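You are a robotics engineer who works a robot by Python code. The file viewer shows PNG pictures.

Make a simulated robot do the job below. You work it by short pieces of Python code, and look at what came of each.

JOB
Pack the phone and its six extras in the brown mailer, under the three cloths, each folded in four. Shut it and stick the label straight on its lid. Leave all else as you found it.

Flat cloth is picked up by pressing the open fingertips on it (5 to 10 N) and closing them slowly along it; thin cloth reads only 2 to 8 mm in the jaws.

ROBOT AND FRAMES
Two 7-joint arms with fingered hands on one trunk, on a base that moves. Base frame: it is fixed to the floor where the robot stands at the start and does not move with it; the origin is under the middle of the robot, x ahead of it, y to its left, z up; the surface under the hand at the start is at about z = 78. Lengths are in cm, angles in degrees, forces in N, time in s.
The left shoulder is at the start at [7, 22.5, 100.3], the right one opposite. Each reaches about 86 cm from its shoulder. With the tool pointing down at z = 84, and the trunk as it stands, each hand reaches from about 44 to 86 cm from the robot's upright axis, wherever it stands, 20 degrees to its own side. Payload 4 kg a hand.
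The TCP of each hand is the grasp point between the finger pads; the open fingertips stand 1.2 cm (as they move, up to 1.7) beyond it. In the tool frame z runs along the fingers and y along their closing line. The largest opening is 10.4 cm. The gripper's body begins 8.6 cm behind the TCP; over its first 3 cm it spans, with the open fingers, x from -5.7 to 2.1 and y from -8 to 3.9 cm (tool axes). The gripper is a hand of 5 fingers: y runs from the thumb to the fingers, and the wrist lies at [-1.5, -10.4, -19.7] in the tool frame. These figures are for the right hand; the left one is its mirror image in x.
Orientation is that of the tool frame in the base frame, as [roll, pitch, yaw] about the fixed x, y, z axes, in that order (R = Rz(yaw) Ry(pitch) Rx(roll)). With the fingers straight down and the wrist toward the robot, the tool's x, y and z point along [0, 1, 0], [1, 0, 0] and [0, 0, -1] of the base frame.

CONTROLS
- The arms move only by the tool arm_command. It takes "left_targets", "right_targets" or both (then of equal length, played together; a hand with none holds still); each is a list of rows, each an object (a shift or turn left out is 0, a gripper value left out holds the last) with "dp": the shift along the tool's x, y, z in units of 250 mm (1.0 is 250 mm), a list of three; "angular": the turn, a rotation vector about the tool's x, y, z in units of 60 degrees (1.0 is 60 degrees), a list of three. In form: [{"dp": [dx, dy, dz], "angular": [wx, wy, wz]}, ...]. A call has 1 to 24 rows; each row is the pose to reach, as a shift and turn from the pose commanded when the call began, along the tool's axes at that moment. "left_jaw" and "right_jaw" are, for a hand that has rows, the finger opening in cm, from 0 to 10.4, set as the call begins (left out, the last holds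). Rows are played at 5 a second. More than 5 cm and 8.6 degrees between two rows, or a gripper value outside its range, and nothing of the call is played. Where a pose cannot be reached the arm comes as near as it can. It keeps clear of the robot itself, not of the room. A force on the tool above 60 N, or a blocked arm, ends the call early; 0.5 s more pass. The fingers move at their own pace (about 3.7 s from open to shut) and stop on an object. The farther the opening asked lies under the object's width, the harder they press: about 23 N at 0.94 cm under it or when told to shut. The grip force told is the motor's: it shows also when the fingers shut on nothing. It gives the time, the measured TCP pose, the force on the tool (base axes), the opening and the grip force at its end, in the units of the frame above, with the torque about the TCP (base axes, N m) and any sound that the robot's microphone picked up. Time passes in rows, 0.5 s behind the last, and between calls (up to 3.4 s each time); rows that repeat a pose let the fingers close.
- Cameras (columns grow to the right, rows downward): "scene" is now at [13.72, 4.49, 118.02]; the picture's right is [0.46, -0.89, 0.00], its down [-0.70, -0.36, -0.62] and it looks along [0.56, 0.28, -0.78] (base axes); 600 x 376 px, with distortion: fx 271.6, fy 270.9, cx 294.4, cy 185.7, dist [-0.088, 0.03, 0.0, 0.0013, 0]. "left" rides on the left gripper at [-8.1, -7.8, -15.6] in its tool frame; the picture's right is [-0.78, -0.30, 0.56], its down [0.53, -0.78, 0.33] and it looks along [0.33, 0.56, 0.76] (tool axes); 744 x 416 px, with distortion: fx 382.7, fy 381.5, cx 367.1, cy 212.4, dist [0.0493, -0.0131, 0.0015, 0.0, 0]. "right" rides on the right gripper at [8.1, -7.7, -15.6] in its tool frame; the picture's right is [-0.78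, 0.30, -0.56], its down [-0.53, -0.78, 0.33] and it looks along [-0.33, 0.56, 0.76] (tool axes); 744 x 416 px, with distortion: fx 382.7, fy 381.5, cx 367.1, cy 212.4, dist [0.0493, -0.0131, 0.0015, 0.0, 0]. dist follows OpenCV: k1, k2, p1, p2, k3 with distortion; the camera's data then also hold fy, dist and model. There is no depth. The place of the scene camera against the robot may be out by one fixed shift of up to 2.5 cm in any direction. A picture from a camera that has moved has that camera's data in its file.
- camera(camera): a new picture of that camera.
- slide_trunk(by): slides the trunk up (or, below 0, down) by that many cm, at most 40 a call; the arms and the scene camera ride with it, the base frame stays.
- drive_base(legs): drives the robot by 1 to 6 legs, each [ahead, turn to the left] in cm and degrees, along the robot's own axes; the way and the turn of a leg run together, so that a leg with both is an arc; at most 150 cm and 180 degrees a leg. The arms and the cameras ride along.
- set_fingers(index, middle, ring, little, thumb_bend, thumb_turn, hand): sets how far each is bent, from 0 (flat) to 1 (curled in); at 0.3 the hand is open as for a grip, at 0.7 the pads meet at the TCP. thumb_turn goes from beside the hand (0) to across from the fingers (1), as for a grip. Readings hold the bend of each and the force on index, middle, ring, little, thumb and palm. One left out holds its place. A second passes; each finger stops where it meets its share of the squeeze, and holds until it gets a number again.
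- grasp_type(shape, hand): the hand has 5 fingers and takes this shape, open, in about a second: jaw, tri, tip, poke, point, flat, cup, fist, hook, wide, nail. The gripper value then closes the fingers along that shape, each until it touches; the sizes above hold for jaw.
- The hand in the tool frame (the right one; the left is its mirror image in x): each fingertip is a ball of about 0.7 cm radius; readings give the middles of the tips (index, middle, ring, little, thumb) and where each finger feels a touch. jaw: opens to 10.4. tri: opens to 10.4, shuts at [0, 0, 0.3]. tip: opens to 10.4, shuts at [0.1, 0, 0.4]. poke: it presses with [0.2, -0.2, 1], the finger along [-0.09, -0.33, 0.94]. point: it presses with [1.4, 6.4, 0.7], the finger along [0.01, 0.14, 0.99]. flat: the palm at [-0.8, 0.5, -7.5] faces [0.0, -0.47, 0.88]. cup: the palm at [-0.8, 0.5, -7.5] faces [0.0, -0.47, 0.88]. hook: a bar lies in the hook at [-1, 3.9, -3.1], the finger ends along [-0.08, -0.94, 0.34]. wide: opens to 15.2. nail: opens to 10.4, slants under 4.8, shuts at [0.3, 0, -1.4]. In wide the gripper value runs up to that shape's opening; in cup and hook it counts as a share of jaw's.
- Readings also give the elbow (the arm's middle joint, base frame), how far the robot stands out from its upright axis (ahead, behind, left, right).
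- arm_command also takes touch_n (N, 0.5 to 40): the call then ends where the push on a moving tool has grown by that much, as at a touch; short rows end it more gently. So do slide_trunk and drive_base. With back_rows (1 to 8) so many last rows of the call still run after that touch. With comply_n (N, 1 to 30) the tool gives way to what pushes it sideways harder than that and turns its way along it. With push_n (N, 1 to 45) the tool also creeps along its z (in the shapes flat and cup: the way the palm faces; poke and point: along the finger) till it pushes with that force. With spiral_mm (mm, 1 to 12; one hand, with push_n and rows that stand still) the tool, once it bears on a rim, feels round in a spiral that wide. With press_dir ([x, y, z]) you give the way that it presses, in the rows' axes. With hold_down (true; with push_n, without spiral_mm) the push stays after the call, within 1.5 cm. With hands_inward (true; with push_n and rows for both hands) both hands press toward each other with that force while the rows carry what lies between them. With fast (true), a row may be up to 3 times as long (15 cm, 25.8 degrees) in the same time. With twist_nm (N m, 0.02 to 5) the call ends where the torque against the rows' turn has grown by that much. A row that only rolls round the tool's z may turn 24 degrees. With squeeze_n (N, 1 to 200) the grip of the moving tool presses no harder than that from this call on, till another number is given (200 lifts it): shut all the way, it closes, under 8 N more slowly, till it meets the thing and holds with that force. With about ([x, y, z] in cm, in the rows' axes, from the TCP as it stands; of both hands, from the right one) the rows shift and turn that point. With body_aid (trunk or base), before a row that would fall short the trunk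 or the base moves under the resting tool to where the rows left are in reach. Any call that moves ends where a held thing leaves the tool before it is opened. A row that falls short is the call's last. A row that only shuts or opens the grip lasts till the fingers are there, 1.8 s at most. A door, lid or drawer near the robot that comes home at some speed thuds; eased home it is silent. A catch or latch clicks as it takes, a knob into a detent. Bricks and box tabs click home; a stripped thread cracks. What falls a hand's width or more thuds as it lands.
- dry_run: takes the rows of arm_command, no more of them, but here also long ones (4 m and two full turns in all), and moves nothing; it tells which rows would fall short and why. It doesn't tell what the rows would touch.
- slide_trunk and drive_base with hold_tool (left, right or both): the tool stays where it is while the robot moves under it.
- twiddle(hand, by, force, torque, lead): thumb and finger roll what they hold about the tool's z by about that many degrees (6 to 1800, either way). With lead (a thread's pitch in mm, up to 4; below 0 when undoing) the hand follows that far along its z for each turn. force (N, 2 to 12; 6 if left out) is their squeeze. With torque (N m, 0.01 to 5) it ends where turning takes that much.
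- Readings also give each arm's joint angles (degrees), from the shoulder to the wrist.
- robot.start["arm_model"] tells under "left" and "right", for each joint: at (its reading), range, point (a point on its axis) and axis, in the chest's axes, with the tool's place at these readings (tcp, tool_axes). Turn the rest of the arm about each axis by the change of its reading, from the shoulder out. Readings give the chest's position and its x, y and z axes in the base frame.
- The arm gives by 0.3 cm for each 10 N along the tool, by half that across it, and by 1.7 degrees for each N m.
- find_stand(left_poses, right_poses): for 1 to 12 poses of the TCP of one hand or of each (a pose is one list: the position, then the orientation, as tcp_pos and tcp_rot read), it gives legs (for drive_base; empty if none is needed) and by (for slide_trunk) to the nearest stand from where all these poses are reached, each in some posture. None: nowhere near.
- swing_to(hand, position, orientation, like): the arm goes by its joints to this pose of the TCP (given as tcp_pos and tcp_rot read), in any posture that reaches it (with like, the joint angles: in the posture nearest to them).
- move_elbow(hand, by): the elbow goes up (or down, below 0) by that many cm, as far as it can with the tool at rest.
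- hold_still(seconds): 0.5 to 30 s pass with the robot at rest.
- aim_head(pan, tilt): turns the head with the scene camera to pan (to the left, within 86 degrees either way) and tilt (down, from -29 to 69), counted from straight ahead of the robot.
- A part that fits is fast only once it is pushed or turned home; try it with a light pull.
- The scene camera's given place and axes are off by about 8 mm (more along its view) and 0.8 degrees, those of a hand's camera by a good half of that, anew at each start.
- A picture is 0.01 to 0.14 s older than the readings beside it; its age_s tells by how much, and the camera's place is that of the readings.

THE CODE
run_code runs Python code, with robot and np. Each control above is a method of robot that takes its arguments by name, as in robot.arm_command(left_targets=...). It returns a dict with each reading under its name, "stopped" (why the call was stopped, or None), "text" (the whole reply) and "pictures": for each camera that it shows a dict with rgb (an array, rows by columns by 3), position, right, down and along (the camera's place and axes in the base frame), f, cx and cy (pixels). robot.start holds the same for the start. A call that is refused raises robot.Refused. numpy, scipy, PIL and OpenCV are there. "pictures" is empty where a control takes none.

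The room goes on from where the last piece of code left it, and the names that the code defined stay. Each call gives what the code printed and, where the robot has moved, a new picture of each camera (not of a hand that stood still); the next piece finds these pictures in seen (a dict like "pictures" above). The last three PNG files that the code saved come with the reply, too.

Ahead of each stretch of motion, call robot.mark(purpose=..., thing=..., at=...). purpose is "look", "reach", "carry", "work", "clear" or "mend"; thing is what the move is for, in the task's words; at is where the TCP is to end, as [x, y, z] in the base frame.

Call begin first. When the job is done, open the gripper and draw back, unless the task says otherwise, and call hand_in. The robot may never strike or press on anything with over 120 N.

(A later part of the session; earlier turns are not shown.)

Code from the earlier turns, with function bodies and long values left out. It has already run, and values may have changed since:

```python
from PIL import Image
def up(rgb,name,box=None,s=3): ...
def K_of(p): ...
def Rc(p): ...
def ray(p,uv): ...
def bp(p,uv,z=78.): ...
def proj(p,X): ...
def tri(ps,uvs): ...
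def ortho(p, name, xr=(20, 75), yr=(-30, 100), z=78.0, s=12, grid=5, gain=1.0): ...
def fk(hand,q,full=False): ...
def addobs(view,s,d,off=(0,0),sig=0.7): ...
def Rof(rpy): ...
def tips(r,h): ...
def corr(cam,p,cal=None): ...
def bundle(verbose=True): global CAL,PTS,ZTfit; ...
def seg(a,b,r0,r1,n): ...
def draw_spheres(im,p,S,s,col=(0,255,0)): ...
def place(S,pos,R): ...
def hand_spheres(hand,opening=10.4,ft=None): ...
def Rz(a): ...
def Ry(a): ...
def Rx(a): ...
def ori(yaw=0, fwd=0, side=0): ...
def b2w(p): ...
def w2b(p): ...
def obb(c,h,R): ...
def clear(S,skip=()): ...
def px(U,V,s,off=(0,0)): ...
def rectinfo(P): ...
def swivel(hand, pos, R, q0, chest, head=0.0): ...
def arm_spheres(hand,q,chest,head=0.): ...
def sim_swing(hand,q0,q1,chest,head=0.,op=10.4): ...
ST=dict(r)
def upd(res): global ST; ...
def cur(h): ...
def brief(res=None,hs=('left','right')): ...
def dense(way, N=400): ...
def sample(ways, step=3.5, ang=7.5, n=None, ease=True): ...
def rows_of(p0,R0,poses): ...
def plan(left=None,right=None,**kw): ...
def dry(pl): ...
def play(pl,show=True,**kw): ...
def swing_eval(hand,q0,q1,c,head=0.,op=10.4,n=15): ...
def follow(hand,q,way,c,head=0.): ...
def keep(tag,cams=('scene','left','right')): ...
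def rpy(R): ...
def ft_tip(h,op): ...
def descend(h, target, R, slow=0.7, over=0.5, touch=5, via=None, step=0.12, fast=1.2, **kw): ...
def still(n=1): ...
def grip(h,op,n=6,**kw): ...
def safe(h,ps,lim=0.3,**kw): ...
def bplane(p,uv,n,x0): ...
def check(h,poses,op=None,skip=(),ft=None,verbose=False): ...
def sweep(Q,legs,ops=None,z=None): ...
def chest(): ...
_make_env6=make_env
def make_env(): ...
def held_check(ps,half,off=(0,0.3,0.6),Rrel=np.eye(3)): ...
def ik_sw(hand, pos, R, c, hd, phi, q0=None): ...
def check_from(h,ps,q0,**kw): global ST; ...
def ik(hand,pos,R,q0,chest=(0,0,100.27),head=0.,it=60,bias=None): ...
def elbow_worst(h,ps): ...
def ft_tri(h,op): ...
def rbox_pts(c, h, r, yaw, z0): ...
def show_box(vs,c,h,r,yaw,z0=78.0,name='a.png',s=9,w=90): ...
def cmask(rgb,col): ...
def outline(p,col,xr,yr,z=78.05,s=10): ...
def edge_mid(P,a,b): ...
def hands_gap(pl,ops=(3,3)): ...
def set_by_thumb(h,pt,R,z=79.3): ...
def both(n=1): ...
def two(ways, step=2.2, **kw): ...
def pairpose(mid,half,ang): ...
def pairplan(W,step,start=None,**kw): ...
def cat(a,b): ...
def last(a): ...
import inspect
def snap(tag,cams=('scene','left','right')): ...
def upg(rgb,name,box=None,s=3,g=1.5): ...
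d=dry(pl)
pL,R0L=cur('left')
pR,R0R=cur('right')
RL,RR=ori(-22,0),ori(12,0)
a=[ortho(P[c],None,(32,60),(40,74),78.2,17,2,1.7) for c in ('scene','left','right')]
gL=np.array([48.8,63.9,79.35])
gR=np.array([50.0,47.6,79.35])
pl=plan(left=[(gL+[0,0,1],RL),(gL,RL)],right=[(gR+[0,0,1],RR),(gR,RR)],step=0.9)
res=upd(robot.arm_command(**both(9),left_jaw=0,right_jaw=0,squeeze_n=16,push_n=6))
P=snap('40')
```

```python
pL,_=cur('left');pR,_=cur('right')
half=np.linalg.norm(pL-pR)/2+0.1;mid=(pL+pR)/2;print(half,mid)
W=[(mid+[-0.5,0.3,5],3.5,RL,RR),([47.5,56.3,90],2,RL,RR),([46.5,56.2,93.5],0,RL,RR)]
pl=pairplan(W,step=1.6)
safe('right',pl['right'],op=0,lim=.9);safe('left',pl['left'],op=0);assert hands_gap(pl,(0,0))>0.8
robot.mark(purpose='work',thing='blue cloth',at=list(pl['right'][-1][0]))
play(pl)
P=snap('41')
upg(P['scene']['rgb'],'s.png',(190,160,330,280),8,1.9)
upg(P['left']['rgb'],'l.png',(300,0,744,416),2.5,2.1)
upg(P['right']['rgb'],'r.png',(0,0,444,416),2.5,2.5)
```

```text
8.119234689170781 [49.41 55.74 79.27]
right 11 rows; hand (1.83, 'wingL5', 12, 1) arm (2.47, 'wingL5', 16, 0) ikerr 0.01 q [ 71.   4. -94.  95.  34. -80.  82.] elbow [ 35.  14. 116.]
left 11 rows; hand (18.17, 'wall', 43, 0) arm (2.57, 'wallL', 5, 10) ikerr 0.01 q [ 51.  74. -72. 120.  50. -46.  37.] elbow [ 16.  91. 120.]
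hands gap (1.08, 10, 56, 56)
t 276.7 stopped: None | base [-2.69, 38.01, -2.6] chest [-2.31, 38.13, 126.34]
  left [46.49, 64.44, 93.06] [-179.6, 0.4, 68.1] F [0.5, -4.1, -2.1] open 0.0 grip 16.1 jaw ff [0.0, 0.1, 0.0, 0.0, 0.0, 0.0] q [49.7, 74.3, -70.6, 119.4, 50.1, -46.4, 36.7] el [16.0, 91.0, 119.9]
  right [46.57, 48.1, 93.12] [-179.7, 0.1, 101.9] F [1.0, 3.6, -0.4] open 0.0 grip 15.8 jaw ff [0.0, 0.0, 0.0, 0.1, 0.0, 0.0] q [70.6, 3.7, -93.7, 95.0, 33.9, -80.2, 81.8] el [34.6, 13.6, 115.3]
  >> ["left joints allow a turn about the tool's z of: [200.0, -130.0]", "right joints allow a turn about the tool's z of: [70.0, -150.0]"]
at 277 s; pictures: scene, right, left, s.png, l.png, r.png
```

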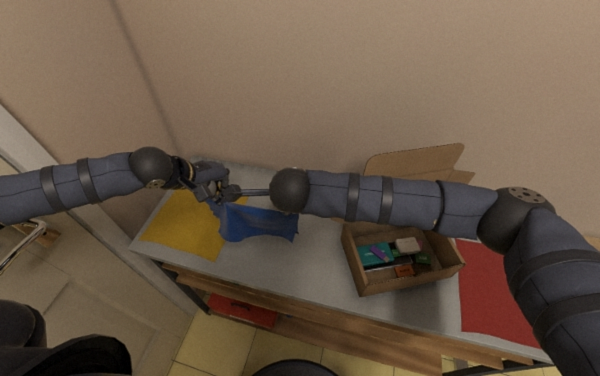

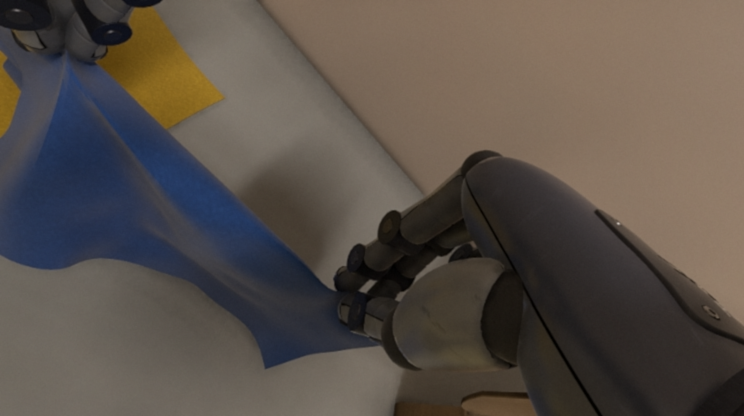

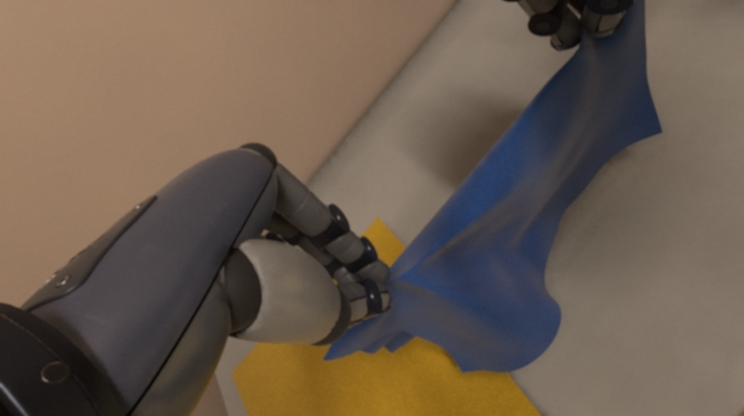

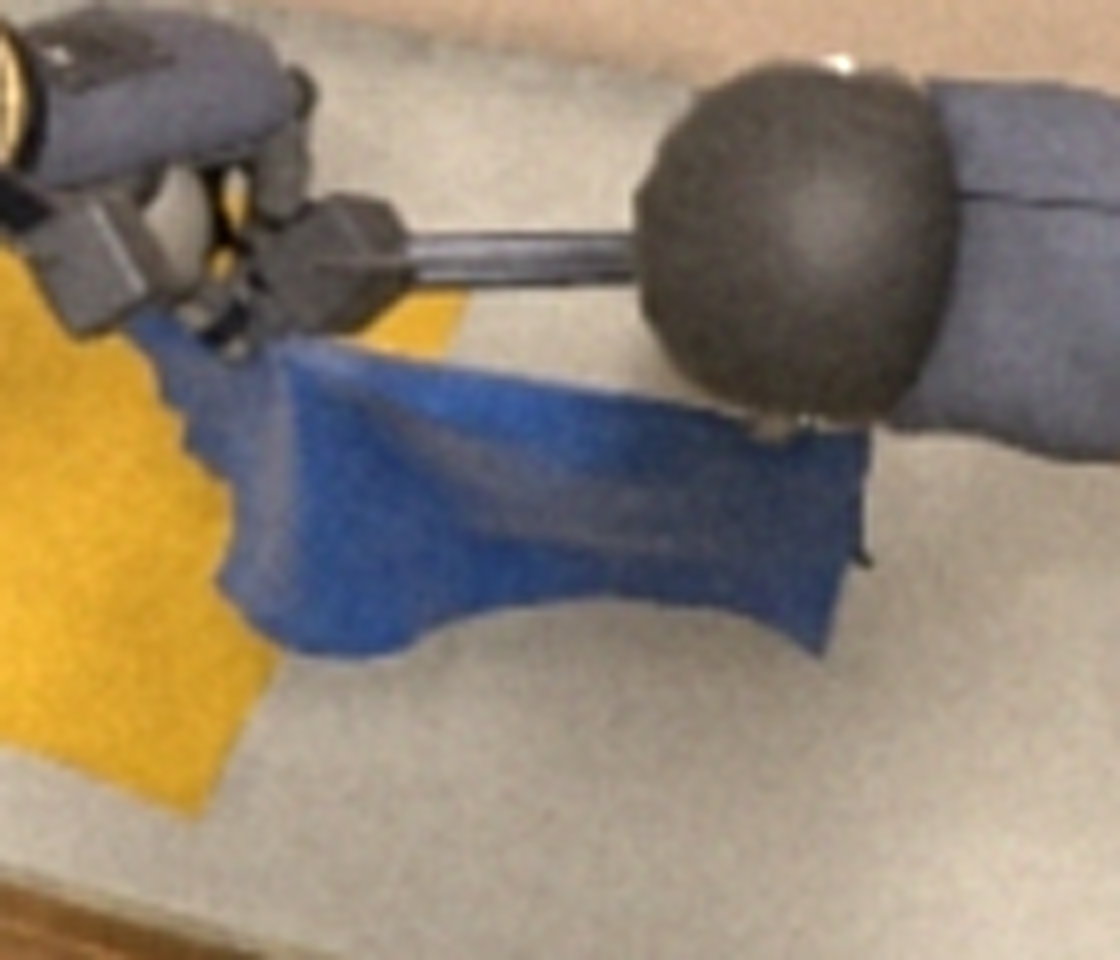

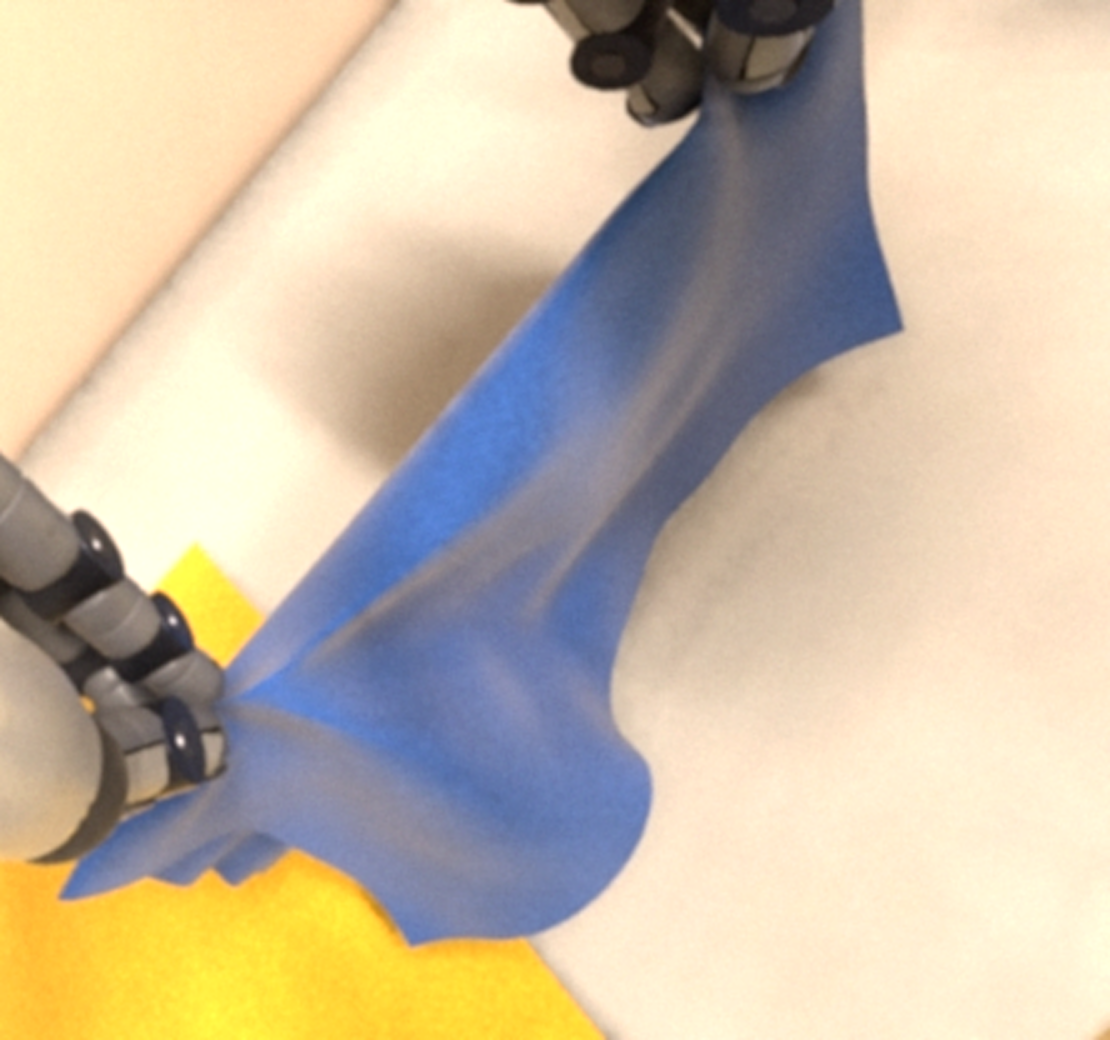

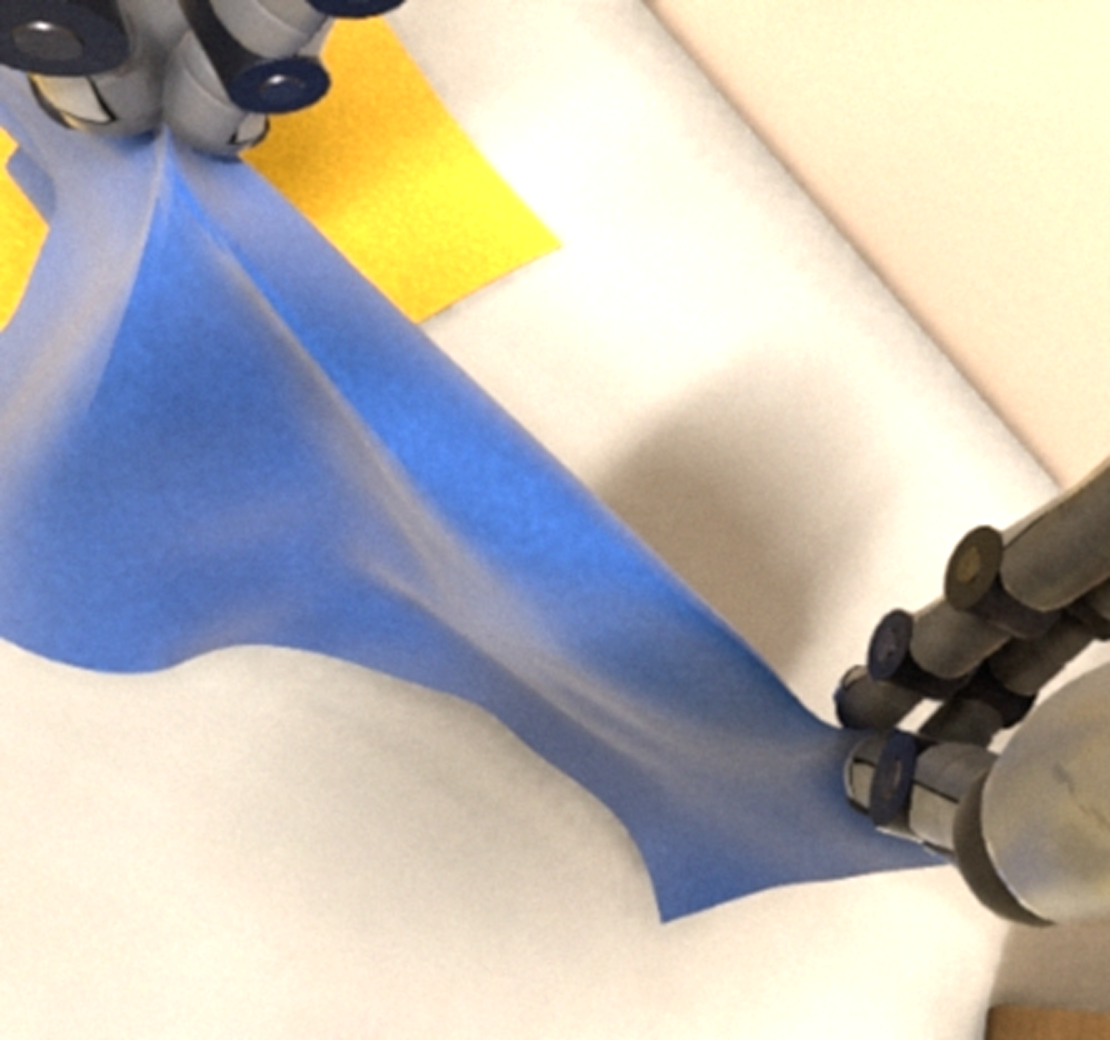

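```python
half=8.08
Wa=[([38,55.3,93.5],-2,ori(-23,-6),ori(11,-6)),([30,54.4,92],-4,ori(-25,-12),ori(9,-12)),([27.8,54.2,87.5],-4.5,ori(-26,-12),ori(9,-12)),([28.5,54.1,83.5],-4.5,ori(-26,-10),ori(9,-10))]
Wb=[([32.5,54.0,82.0],-4.5,ori(-26,-5),ori(9,-5)),([38,53.9,81.5],-4,ori(-25,2),ori(9,3))]
p1=pairplan(Wa,step=2.2);p2=pairplan(Wb,step=1.2,start=last(p1))
pl=cat(p1,p2);print(len(p1['left']),len(p2['left']))
safe('right',pl['right'],op=0,lim=.9);safe('left',pl['left'],op=0);elbow_worst('left',pl['left']);assert hands_gap(pl,(0,0))>0.8;d=dry(pl)
assert 'every row is in reach' in d['text']
robot.mark(purpose='work',thing='blue cloth',at=list(p1['right'][-1][0]))
play(p1)
P=snap('42')
upg(P['scene']['rgb'],'s.png',(170,220,330,340),7,1.9)
```

```text
14 10
right 24 rows; hand (2.77, 'wingL5', 41, 1) arm (7.95, 'wingL5', 16, 0) ikerr 0.02 q [  59.    5. -110.  101.   14.  -82.  102.] elbow [ 32.  13. 109.]
left 24 rows; hand (20.38, 'wingL5', 16, 23) arm (1.38, 'wallL', 5, 8) ikerr 0.3 q [ 22.  71. -67. 120.  14. -36.  55.] elbow [ 13.  90. 115.]
Traceback (most recent call last):
  File "code121", line 6, in <module>
    safe('right',pl['right'],op=0,lim=.9);safe('left',pl['left'],op=0);elbow_worst('left',pl['left']);assert hands_gap(pl,(0,0))>0.8;d=dry(pl)
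                                          ~~~~^^^^^^^^^^^^^^^^^^^^^^^^
  File "code20", line 3, in safe
    a,b,e=check(h,ps,**kw); assert a>lim and b>lim and e<0.3,'unsafe'
                                   ^^^^^^^^^^^^^^^^^^^^^^^^^
AssertionError: unsafe
at 277 s; pictures: none, as the robot has not moved
```

```python
check('left',pl['left'],op=0,verbose=True);d=dry(pl);hands_gap(pl,(0,0))
print(ST['stands out'] if 'stands out' in ST else [ (k,ST[k]) for k in ST if 'stand' in k])
```

```text
0 [45.52 64.31 93.2 ] (21.19, 'wingL5', 16, 0) (2.37, 'wallL', 5, 0) [ 49.  75. -71. 121.  50. -47.  38.] 0.01
1 [43.56 64.05 93.38] (20.92, 'wingL5', 17, 1) (2.12, 'wallL', 5, 1) [ 49.  77. -71. 125.  49. -49.  39.] 0.0
2 [41.59 63.79 93.47] (20.8, 'wingL5', 17, 2) (1.91, 'wallL', 5, 2) [ 48.  78. -71. 128.  48. -50.  41.] 0.0
3 [39.63 63.54 93.5 ] (20.84, 'wingL5', 16, 3) (1.74, 'wallL', 5, 3) [ 48.  80. -72. 131.  48. -52.  42.] 0.0
4 [37.66 63.3  93.49] (21.03, 'wingL5', 16, 4) (1.59, 'wallL', 5, 4) [ 47.  81. -72. 134.  47. -53.  43.] 0.0
5 [35.69 63.06 93.33] (21.32, 'wingL5', 16, 5) (1.5, 'wallL', 5, 5) [ 46.  82. -73. 137.  46. -54.  45.] 0.0
6 [33.75 62.82 93.02] (21.72, 'wingL5', 16, 6) (1.43, 'wallL', 5, 6) [ 45.  83. -74. 139.  45. -56.  46.] 0.0
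7 [31.84 62.6  92.54] (22.25, 'wingL5', 7, 7) (1.39, 'wallL', 5, 7) [ 44.  83. -75. 141.  44. -57.  47.] 0.0
8 [30.11 62.42 91.63] (22.93, 'wingL5', 7, 8) (1.38, 'wallL', 5, 8) [ 35.  83. -69. 142.  41. -56.  47.] 0.3
9 [29.06 62.33 89.96] (23.45, 'wingL5', 7, 9) (1.44, 'wallL', 5, 9) [ 28.  83. -66. 142.  36. -55.  49.] 0.18
10 [28.48 62.27 88.07] (23.21, 'handle', 0, 10) (1.58, 'wallL', 5, 10) [ 25.  82. -68. 141.  30. -54.  51.] 0.0
11 [28.49 62.21 86.09] (22.86, 'handle', 0, 11) (1.81, 'wallL', 5, 11) [ 23.  80. -69. 138.  26. -52.  52.] 0.0
12 [28.89 62.17 84.15] (22.51, 'handle', 0, 12) (2.08, 'wallL', 5, 12) [ 22.  78. -70. 135.  22. -50.  53.] 0.0
13 [29.13 62.16 83.5 ] (22.4, 'handle', 0, 13) (2.18, 'wallL', 5, 13) [ 21.  77. -71. 134.  21. -49.  53.] 0.01
14 [29.63 62.14 83.25] (22.28, 'handle', 0, 14) (2.25, 'wallL', 5, 14) [ 21.  77. -70. 133.  20. -48.  53.] 0.0
15 [30.62 62.11 82.78] (22.06, 'handle', 0, 15) (2.38, 'wallL', 5, 15) [ 21.  76. -70. 131.  20. -46.  53.] 0.01
16 [31.65 62.09 82.38] (21.83, 'handle', 0, 16) (2.51, 'wallL', 5, 16) [ 21.  75. -70. 130.  19. -45.  53.] 0.01
17 [32.71 62.06 82.08] (21.59, 'handle', 0, 17) (2.64, 'wallL', 5, 17) [ 21.  74. -70. 128.  18. -43.  53.] 0.01
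18 [33.79 62.04 81.9 ] (21.34, 'handle', 0, 18) (2.76, 'wallL', 5, 18) [ 22.  74. -69. 127.  18. -42.  53.] 0.01
19 [34.88 62.02 81.75] (21.11, 'handle', 0, 19) (2.88, 'wallL', 5, 19) [ 22.  73. -69. 125.  17. -40.  54.] 0.01
20 [35.98 62.   81.63] (20.89, 'handle', 0, 20) (3.02, 'wallL', 5, 20) [ 22.  72. -69. 124.  16. -39.  54.] 0.01
21 [37.08 61.98 81.55] (20.68, 'handle', 0, 21) (3.16, 'wallL', 5, 21) [ 22.  72. -68. 122.  16. -38.  54.] 0.01
22 [38.18 61.97 81.5 ] (20.47, 'wingL5', 16, 22) (3.3, 'wallL', 5, 22) [ 22.  71. -67. 121.  15. -37.  55.] 0.01
23 [38.56 61.96 81.5 ] (20.38, 'wingL5', 16, 23) (3.36, 'wallL', 5, 23) [ 22.  71. -67. 120.  14. -36.  55.] 0.0
left 24 rows; hand (20.38, 'wingL5', 16, 23) arm (1.38, 'wallL', 5, 8) ikerr 0.3 q [ 22.  71. -67. 120.  14. -36.  55.] elbow [ 13.  90. 115.]
dry: every row is in reach
left fingertips at the last pose, as now bent (base frame): [[38.8, 61.5, 81.1], [39.4, 62.9, 81.0], [39.7, 64.5, 81.5], [40.4, 65.8, 82.7], [38.0, 62.4, 81.1]]
right fingertips at the last pose, as now bent (base frame): [[37.7, 46.7, 81.0], [37.9, 44.7, 81.1], [37.9, 43.0, 81.4], [38.1, 41.5, 82.7], [36.8, 45.6, 81.2]]
hands gap (-0.96, 8, 56, 56)
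[53.0, 27.0, 61.0, 31.0]
at 278 s; pictures: scene
```

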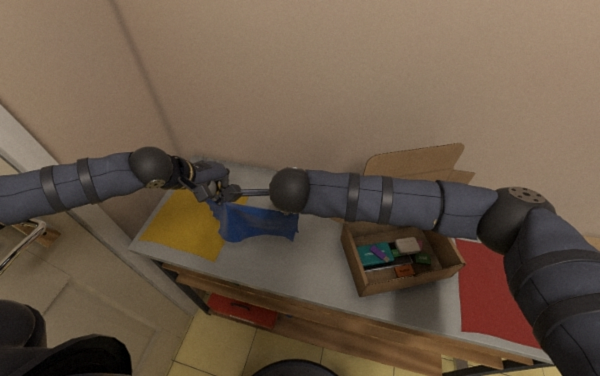

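```python
Wa=[([38,55.3,93.3],-2,ori(-29,-8),ori(16,-6)),([30.5,54.4,91.5],-4,ori(-34,-15),ori(17,-12)),([28.2,54.2,87.3],-4.5,ori(-34,-15),ori(17,-12)),([28.7,54.1,83.5],-4.5,ori(-32,-11),ori(16,-10))]
Wb=[([32.5,54.0,82.0],-4.5,ori(-30,-5),ori(13,-5)),([38,53.9,81.5],-4,ori(-26,2),ori(10,3))]
p1=pairplan(Wa,step=2.2);p2=pairplan(Wb,step=1.2,start=last(p1))
pl=cat(p1,p2);print(len(p1['left']),len(p2['left']))
safe('right',pl['right'],op=0,lim=.9);safe('left',pl['left'],op=0);elbow_worst('left',pl['left']);assert hands_gap(pl,(0,0))>0.8;d=dry(pl)
assert 'every row is in reach' in d['text']
robot.mark(purpose='work',thing='blue cloth',at=list(p1['right'][-1][0]))
play(p1)
P=snap('42')
upg(P['scene']['rgb'],'s.png',(170,220,330,340),7,1.9)
```

```text
13 10
right 23 rows; hand (2.9, 'wingL5', 41, 1) arm (7.89, 'wingL5', 16, 0) ikerr 0.02 q [  58.    5. -109.  101.   14.  -82.  100.] elbow [ 31.  13. 109.]
left 23 rows; hand (20.26, 'handle', 0, 22) arm (1.56, 'wallL', 5, 8) ikerr 0.02 q [ 31.  72. -78. 120.  13. -35.  59.] elbow [ 14.  91. 116.]
worst elbow (1.53, 'wallL', 9, 8, np.float64(26.0))
hands gap (0.51, 7, 56, 56)
Traceback (most recent call last):
  File "code123", line 5, in <module>
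    safe('right',pl['right'],op=0,lim=.9);safe('left',pl['left'],op=0);elbow_worst('left',pl['left']);assert hands_gap(pl,(0,0))>0.8;d=dry(pl)
                                                                                                             ^^^^^^^^^^^^^^^^^^^^^^^
AssertionError
at 278 s; pictures: none, as the robot has not moved
```

```python
Wa=[([38,55.3,93.3],-2,ori(-29,-8),ori(18,-6)),([30.5,54.4,91.5],-4,ori(-35,-15),ori(22,-11)),([28.2,54.2,87.3],-4.5,ori(-35,-15),ori(22,-11)),([28.7,54.1,83.5],-4.5,ori(-33,-11),ori(20,-9))]
Wb=[([32.5,54.0,82.0],-4.5,ori(-30,-5),ori(15,-4)),([38,53.9,81.5],-4,ori(-26,2),ori(11,3))]
p1=pairplan(Wa,step=2.2);p2=pairplan(Wb,step=1.2,start=last(p1))
pl=cat(p1,p2);print(len(p1['left']),len(p2['left']))
safe('right',pl['right'],op=0,lim=.9);safe('left',pl['left'],op=0);elbow_worst('left',pl['left']);assert hands_gap(pl,(0,0))>0.8;d=dry(pl)
assert 'every row is in reach' in d['text']
robot.mark(purpose='work',thing='blue cloth',at=list(p1['right'][-1][0]))
play(p1)
P=snap('42')
upg(P['scene']['rgb'],'s.png',(170,220,330,340),7,1.9)
```

```text
13 10
right 23 rows; hand (2.93, 'wingL5', 41, 1) arm (7.88, 'wingL5', 16, 0) ikerr 0.02 q [  58.    6. -109.  101.   13.  -81.   99.] elbow [ 31.  12. 108.]
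left 23 rows; hand (20.26, 'handle', 0, 22) arm (1.55, 'wallL', 5, 8) ikerr 0.02 q [ 31.  72. -78. 120.  13. -35.  59.] elbow [ 14.  91. 116.]
worst elbow (1.53, 'wallL', 9, 8, np.float64(26.1))
hands gap (1.26, 0, 56, 56)
dry: every row is in reach
left fingertips at the last pose, as now bent (base frame): [[38.8, 61.5, 81.1], [39.5, 62.9, 81.0], [39.8, 64.5, 81.5], [40.5, 65.8, 82.7], [38.0, 62.4, 81.1]]
right fingertips at the last pose, as now bent (base frame): [[37.7, 46.7, 81.0], [38.0, 44.7, 81.1], [38.0, 43.1, 81.4], [38.3, 41.5, 82.7], [36.8, 45.6, 81.2]]
t 281.1 stopped: None | base [-2.69, 38.01, -2.6] chest [-2.31, 38.13, 126.34]
  left [29.35, 62.11, 83.57] [-169.0, 0.1, 57.2] F [-0.9, -4.3, 1.3] open 0.0 grip 15.6 jaw ff [0.1, 0.0, 0.0, 0.1, 0.0, 0.1] q [32.9, 77.7, -81.3, 132.8, 26.5, -45.4, 45.7] el [12.5, 91.7, 119.0]
  right [28.05, 46.03, 83.54] [-170.9, 0.3, 110.0] F [1.1, 3.6, -0.4] open 0.0 grip 16.0 jaw ff [0.0, 0.0, 0.0, 0.0, 0.0, 0.1] q [58.7, 4.9, -108.1, 112.1, 25.3, -86.3, 93.3] el [31.3, 13.0, 108.7]
  >> ["left joints allow a turn about the tool's z of: [240.0, -80.0]", "right joints allow a turn about the tool's z of: [80.0, -70.0]"]
at 281 s; pictures: scene, right, left, s.png
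```

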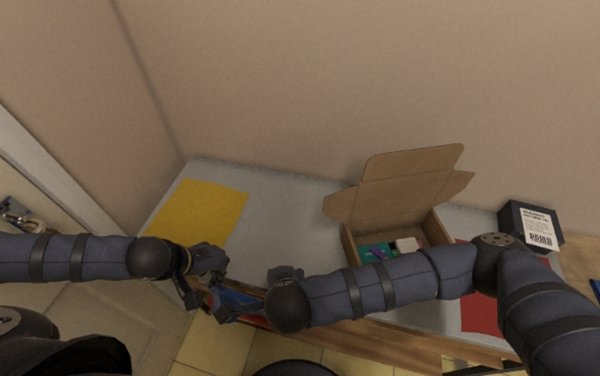

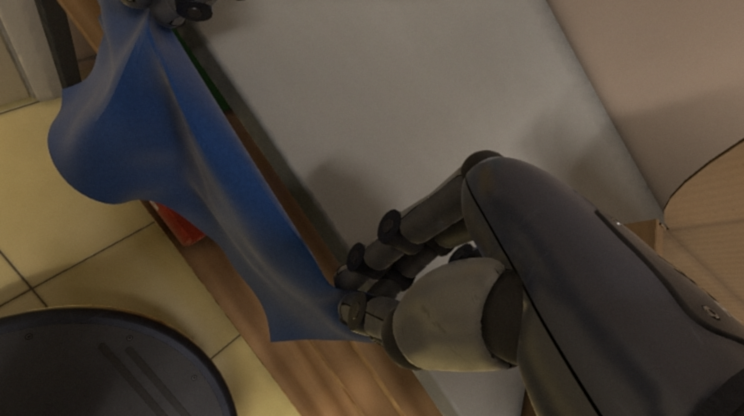

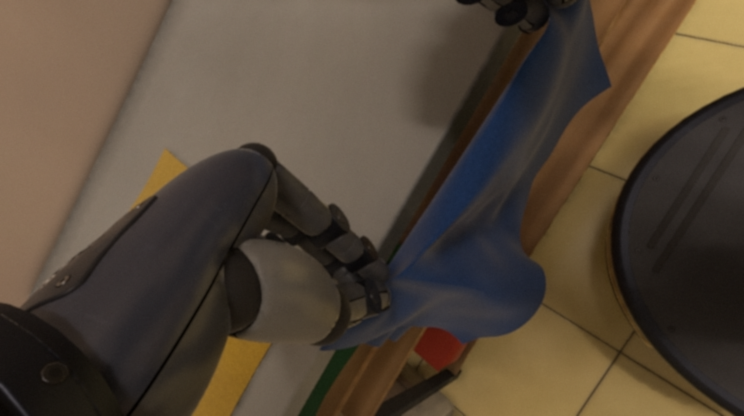

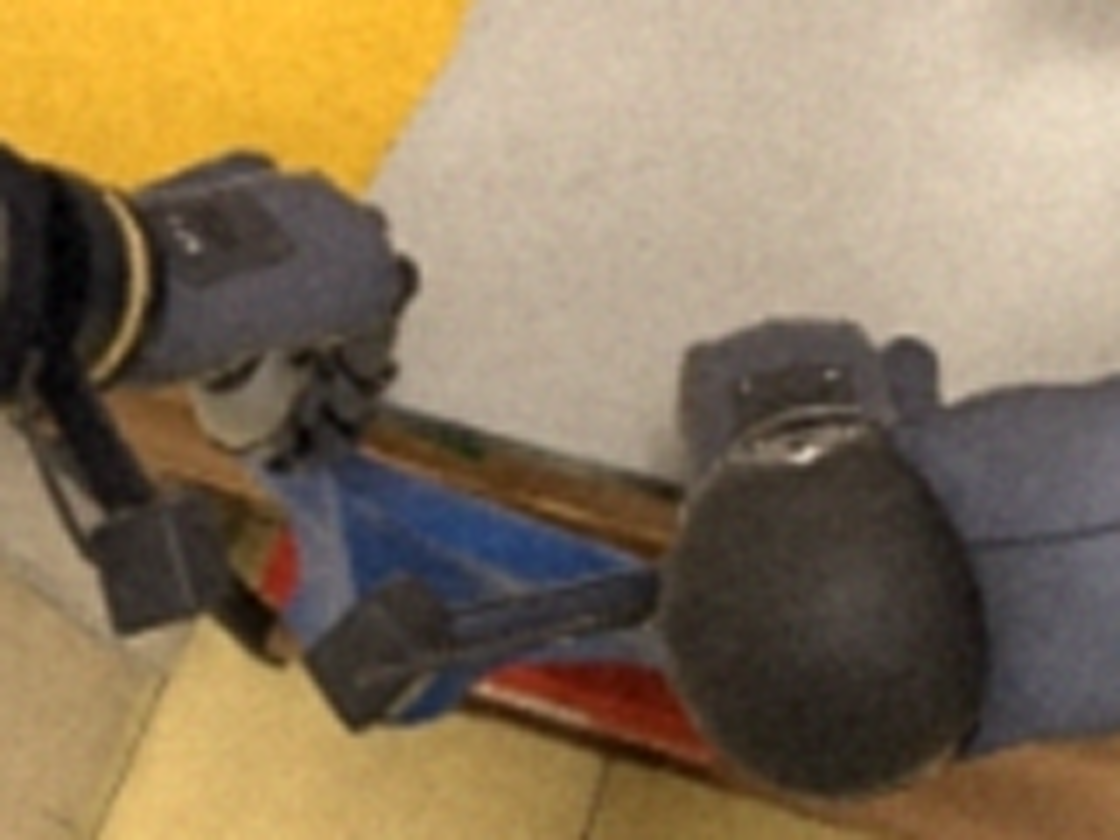

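```python
half=7.98
Wb=[([32.5,54.0,82.0],-4.5,ori(-30,-5),ori(15,-4)),([38,53.9,81.5],-4,ori(-26,2),ori(11,3)),([47.0,53.9,80.8],-3,ori(-22,12),ori(10,15))]
p2=pairplan(Wb,step=1.1)
safe('right',p2['right'],op=0,lim=.9);safe('left',p2['left'],op=0);assert hands_gap(p2,(0,0))>0.7
robot.mark(purpose='work',thing='blue cloth',at=list(p2['right'][-1][0]))
play(p2)
P=snap('43')
upg(P['scene']['rgb'],'s.png',(190,190,330,300),8,1.9)
a=[ortho(P[c],None,(28,54),(38,72),78.2,17,2,1.7) for c in ('scene','left','right')]
Image.fromarray(np.concatenate(a,1)).save('o.png')
```

```text
right 19 rows; hand (1.92, 'wingL4', 15, 18) arm (6.26, 'wingL5', 16, 18) ikerr 0.02 q [  59.    5. -110.   89.    2.  -72.  102.] elbow [ 32.  13. 109.]
left 19 rows; hand (19.55, 'wingL5', 16, 15) arm (2.12, 'wallL', 5, 0) ikerr 0.02 q [ 29.  64. -70. 107.   4. -28.  65.] elbow [ 16.  89. 112.]
hands gap (1.61, 7, 56, 56)
t 285.4 stopped: None | base [-2.69, 38.01, -2.6] chest [-2.33, 38.13, 126.42]
  left [47.51, 62.0, 80.7] [168.1, -0.5, 67.8] F [-1.2, -1.6, -0.4] open 0.0 grip 15.7 jaw ff [0.0, 0.0, 0.0, 0.1, 0.0, 0.0] q [30.0, 63.6, -71.2, 106.5, 3.5, -27.7, 65.5] el [15.9, 88.5, 112.6]
  right [46.64, 45.91, 80.73] [165.2, 0.0, 100.3] F [0.9, 1.0, -0.5] open 0.0 grip 16.1 jaw ff [0.0, 0.0, 0.0, 0.0, 0.0, 0.1] q [58.8, 5.0, -109.5, 88.5, 2.1, -71.5, 101.3] el [31.3, 12.9, 108.7]
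  >> ["left joints allow a turn about the tool's z of: [300.0, -150.0]", "right joints allow a turn about the tool's z of: [70.0, -160.0]"]
at 285 s; pictures: scene, right, left, s.png, o.png
```

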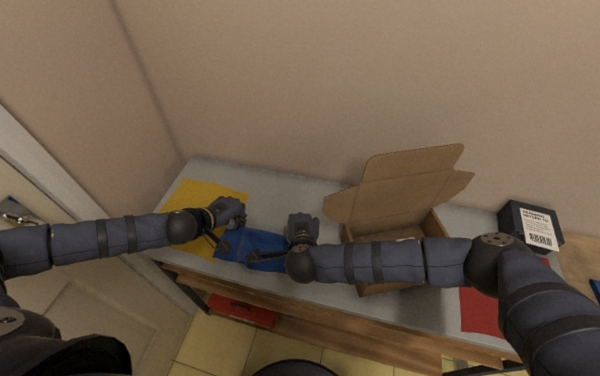

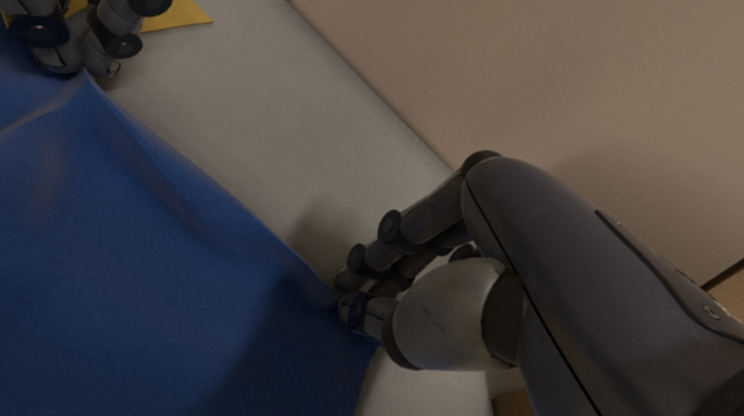

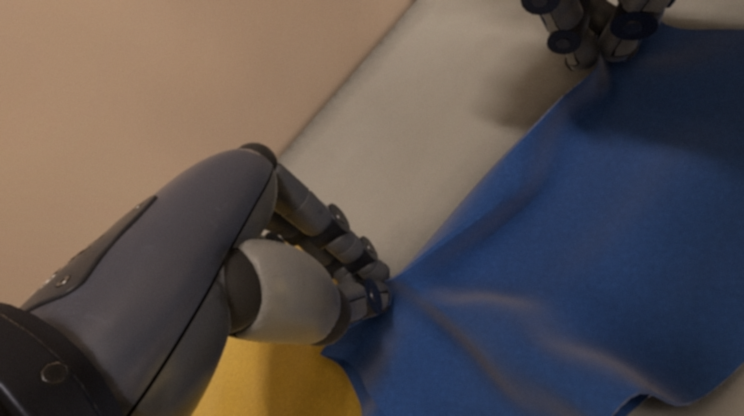

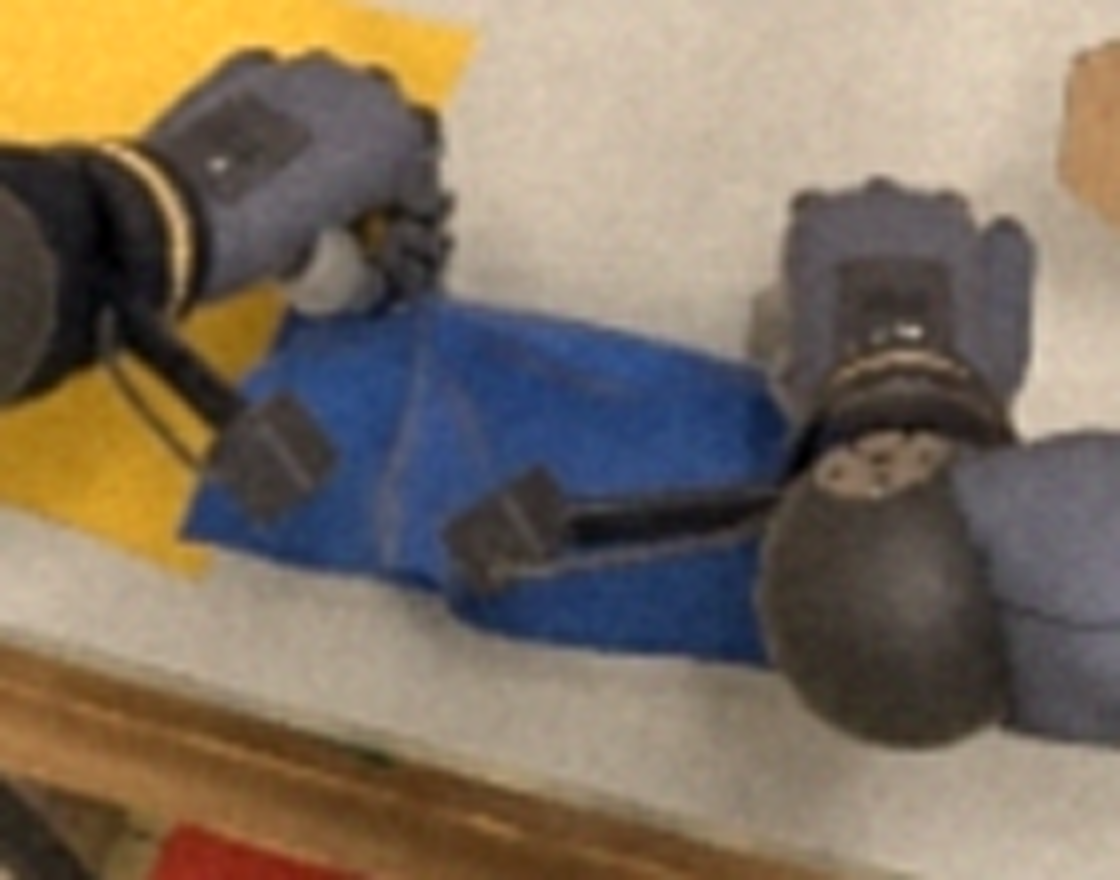

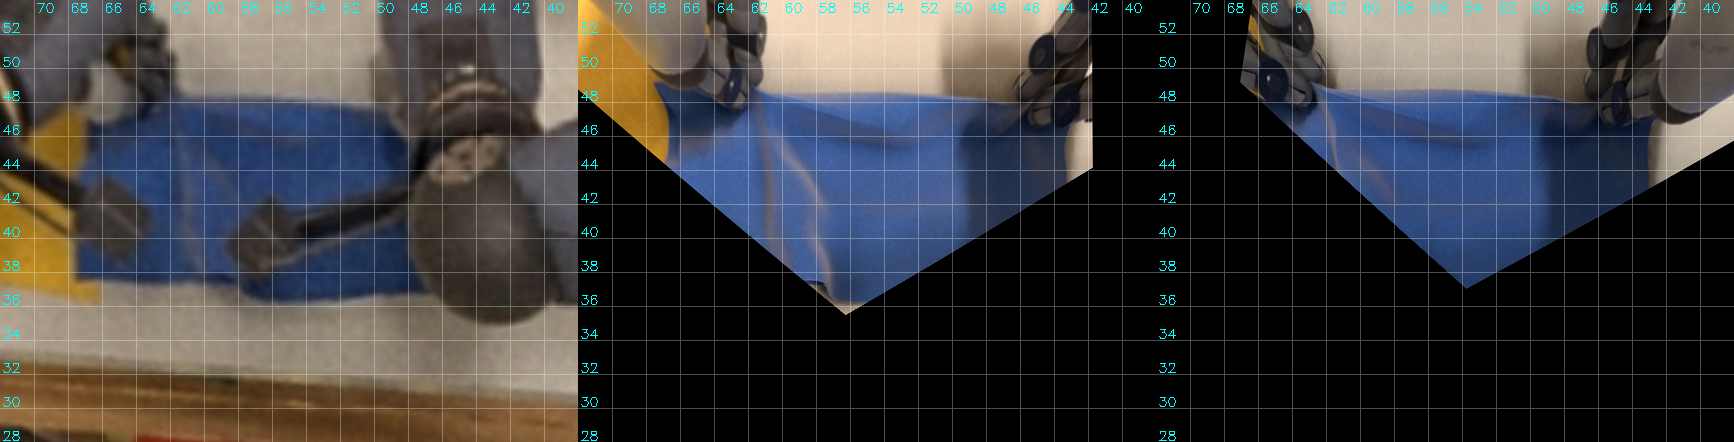

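```python
pL,RL=cur('left');pR,RR=cur('right')
pl=plan(left=[(pL+[1.7,0,-0.3],RL)],right=[(pR+[1.7,0.3,-0.3],RR)],n=6,ease=False)
p2=plan(left=[(pL+[1.7,0,-0.3],RL),(pL+[2.2,0.5,3],RL),(np.array([48,67,86]),ori(-24,3))],right=[(pR+[1.7,0.3,-0.3],RR),(pR+[1.5,0.8,3],RR),(np.array([43,50,86]),ori(25,5))],n=12)
p2=sample({'left':[pl['left'][-1],(pL+[2.2,0.5,3],RL),(np.array([48.5,68,86]),ori(-24,3))],'right':[pl['right'][-1],(pR+[1.5,0.8,3],RR),(np.array([43,50,86]),ori(25,5))]},step=1.6)
pl=cat(pl,p2)
safe('right',pl['right'],op=4,lim=.9);safe('left',pl['left'],op=4);assert hands_gap(pl,(4,4))>0.7
robot.mark(purpose='clear',thing='blue cloth',at=list(pl['right'][-1][0]))
play(pl,left_jaw=4,right_jaw=4)
P=snap('44')
a=[ortho(P[c],None,(28,54),(38,72),78.2,17,2,1.7) for c in ('scene','left','right')]
Image.fromarray(np.concatenate(a,1)).save('o.png')
```

```text
right 14 rows; hand (0.78, 'wingL5', 14, 7) arm (4.68, 'wingL5', 16, 5) ikerr 0.01 q [  67.    4. -106.   96.   21.  -67.   85.] elbow [ 34.  14. 113.]
Traceback (most recent call last):
  File "code126", line 6, in <module>
    safe('right',pl['right'],op=4,lim=.9);safe('left',pl['left'],op=4);assert hands_gap(pl,(4,4))>0.7
    ~~~~^^^^^^^^^^^^^^^^^^^^^^^^^^^^^^^^^
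  File "code20", line 3, in safe
    a,b,e=check(h,ps,**kw); assert a>lim and b>lim and e<0.3,'unsafe'
                                   ^^^^^^^^^^^^^^^^^^^^^^^^^
AssertionError: unsafe
at 285 s; pictures: none, as the robot has not moved
```

```python
pl=plan(left=[(pL+[1.6,0.2,-0.3],RL)],right=[(pR+[1.6,0.7,-0.3],RR)],n=6,ease=False)
p2=sample({'left':[pl['left'][-1],(pL+[2.1,1.2,3],RL),(np.array([48.5,68,86]),ori(-24,3))],'right':[pl['right'][-1],(pR+[1.3,1.6,3],RR),(np.array([43,50,86]),ori(25,5))]},step=1.6)
pl=cat(pl,p2)
safe('right',pl['right'],op=4,lim=.9);safe('left',pl['left'],op=4);assert hands_gap(pl,(4,4))>0.7
robot.mark(purpose='clear',thing='blue cloth',at=list(pl['right'][-1][0]))
play(pl,left_jaw=4,right_jaw=4)
P=snap('44')
a=[ortho(P[c],None,(28,54),(38,72),78.2,17,2,1.7) for c in ('scene','left','right')]
Image.fromarray(np.concatenate(a,1)).save('o.png')
```

```text
right 14 rows; hand (1.44, 'wingL5', 14, 7) arm (4.94, 'wingL5', 16, 5) ikerr 0.01 q [  67.    4. -106.   96.   21.  -67.   85.] elbow [ 34.  14. 113.]
left 14 rows; hand (16.29, 'handle', 0, 13) arm (2.8, 'wallL', 5, 13) ikerr 0.02 q [ 54.  73. -87. 107.  45. -27.  36.] elbow [ 17.  91. 120.]
hands gap (1.84, 6, 56, 56)
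t 288.7 stopped: None | base [-2.69, 38.01, -2.6] chest [-2.32, 38.11, 126.45]
  left [48.5, 68.01, 86.04] [176.5, 0.1, 66.2] F [-0.8, -1.7, 0.2] open 3.91 grip 0.0 jaw ff [0.0, 0.0, 0.0, 0.0, 0.0, 0.0] q [54.5, 73.1, -87.9, 106.7, 43.2, -26.2, 37.4] el [16.7, 90.7, 119.8]
  right [42.94, 49.9, 86.06] [174.8, 0.1, 115.1] F [1.6, -0.1, -0.7] open 4.03 grip 0.1 jaw ff [0.0, 0.0, 0.1, 0.1, 0.0, 0.0] q [67.3, 3.8, -106.5, 96.0, 21.1, -66.8, 85.4] el [33.7, 13.5, 113.2]
  >> ["left joints allow a turn about the tool's z of: [0.0, -150.0]", "right joints allow a turn about the tool's z of: [70.0, -60.0]"]
at 289 s; pictures: scene, right, left, o.png
```

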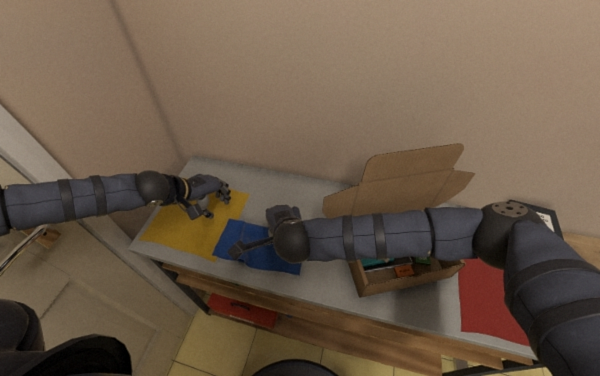

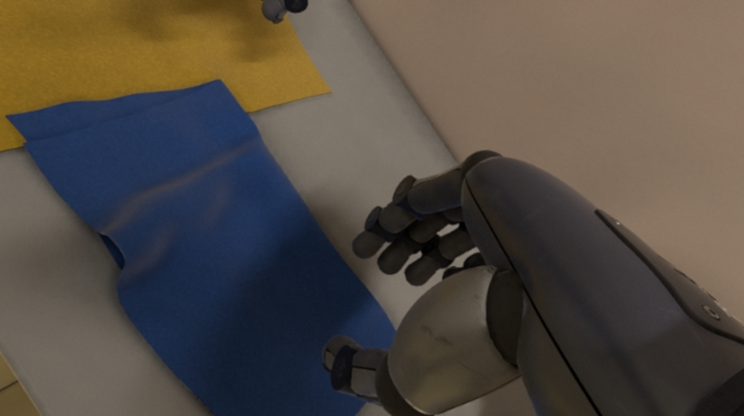

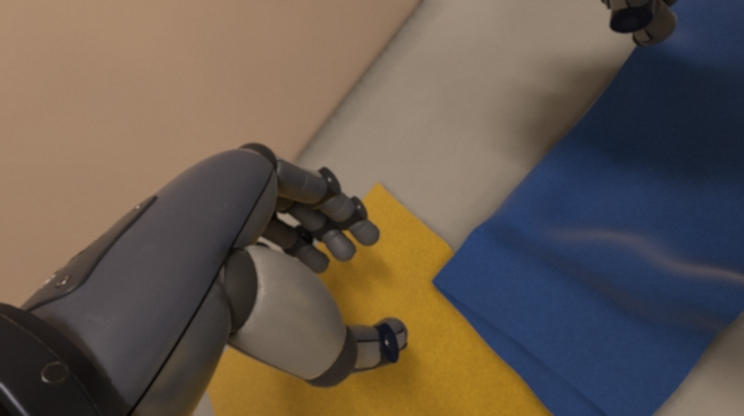

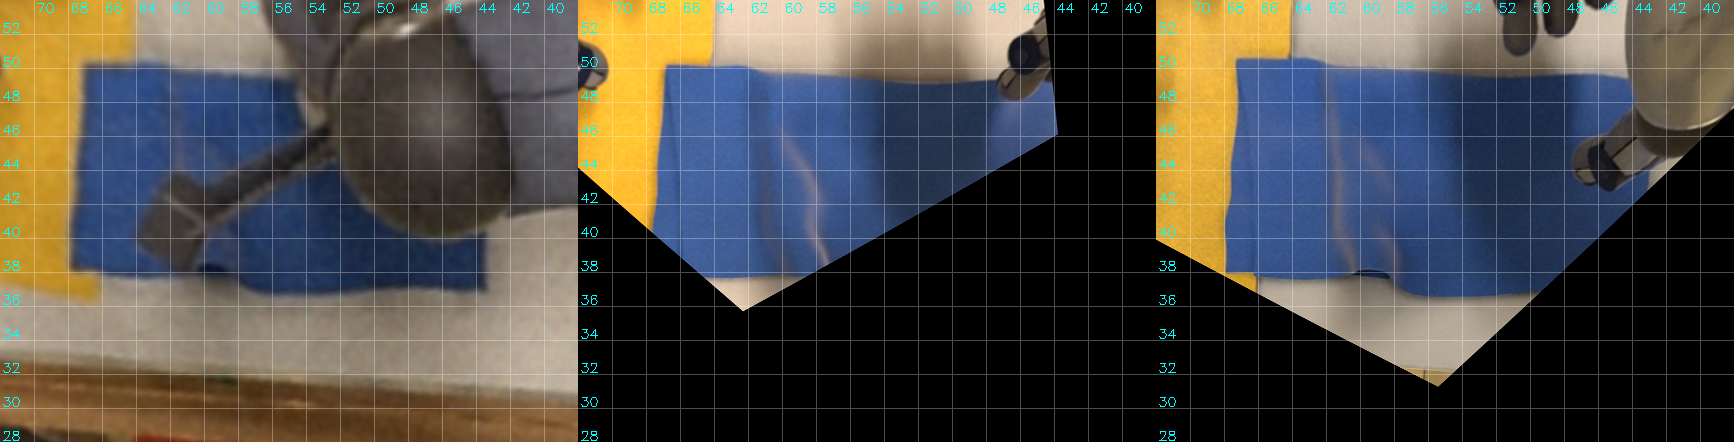

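```python
q=ST['right_joint angles'];c,hd=chest()
for yaw in (82,88):
  for side in (0,-4,-8):
    row=[]
    for x in (42,42.6,43.3):
        R=ori(yaw,0,side);p=np.array([x,55.4,79.3]);qq,e,el=ik('right',p,R,[63,-6,-103,60,90,-34,-30],c,hd)
        S=place(hand_spheres('right',4),p,R)
        row.append('%5.1f/%4.1f%s'%(clear(S,('table',))[0],clear(arm_spheres('right',qq,c,hd),())[0],'!' if e>.2 else ' '))
    print(yaw,side,*row,qq.round(),el.round(),(p+R@[-1.5,-10.44,-19.72]).round(1))
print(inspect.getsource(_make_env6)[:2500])
```

```text
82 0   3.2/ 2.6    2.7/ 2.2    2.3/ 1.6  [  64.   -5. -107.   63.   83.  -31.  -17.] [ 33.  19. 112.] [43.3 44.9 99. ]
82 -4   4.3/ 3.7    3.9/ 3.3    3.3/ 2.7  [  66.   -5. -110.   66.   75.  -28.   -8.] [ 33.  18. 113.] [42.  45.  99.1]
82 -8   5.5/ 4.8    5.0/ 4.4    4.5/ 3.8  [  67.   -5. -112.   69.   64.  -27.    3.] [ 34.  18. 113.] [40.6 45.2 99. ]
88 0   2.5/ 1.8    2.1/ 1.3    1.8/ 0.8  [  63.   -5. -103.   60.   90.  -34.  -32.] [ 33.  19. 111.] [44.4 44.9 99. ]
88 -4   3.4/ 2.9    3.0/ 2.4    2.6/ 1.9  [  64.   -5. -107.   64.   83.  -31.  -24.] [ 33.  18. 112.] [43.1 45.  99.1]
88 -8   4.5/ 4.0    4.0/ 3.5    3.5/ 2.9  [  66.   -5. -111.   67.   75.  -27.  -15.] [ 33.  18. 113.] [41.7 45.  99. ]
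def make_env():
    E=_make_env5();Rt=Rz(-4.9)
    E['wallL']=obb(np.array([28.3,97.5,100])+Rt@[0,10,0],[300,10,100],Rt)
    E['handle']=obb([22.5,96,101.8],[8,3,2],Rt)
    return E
at 289 s; pictures: none, as the robot has not moved
```

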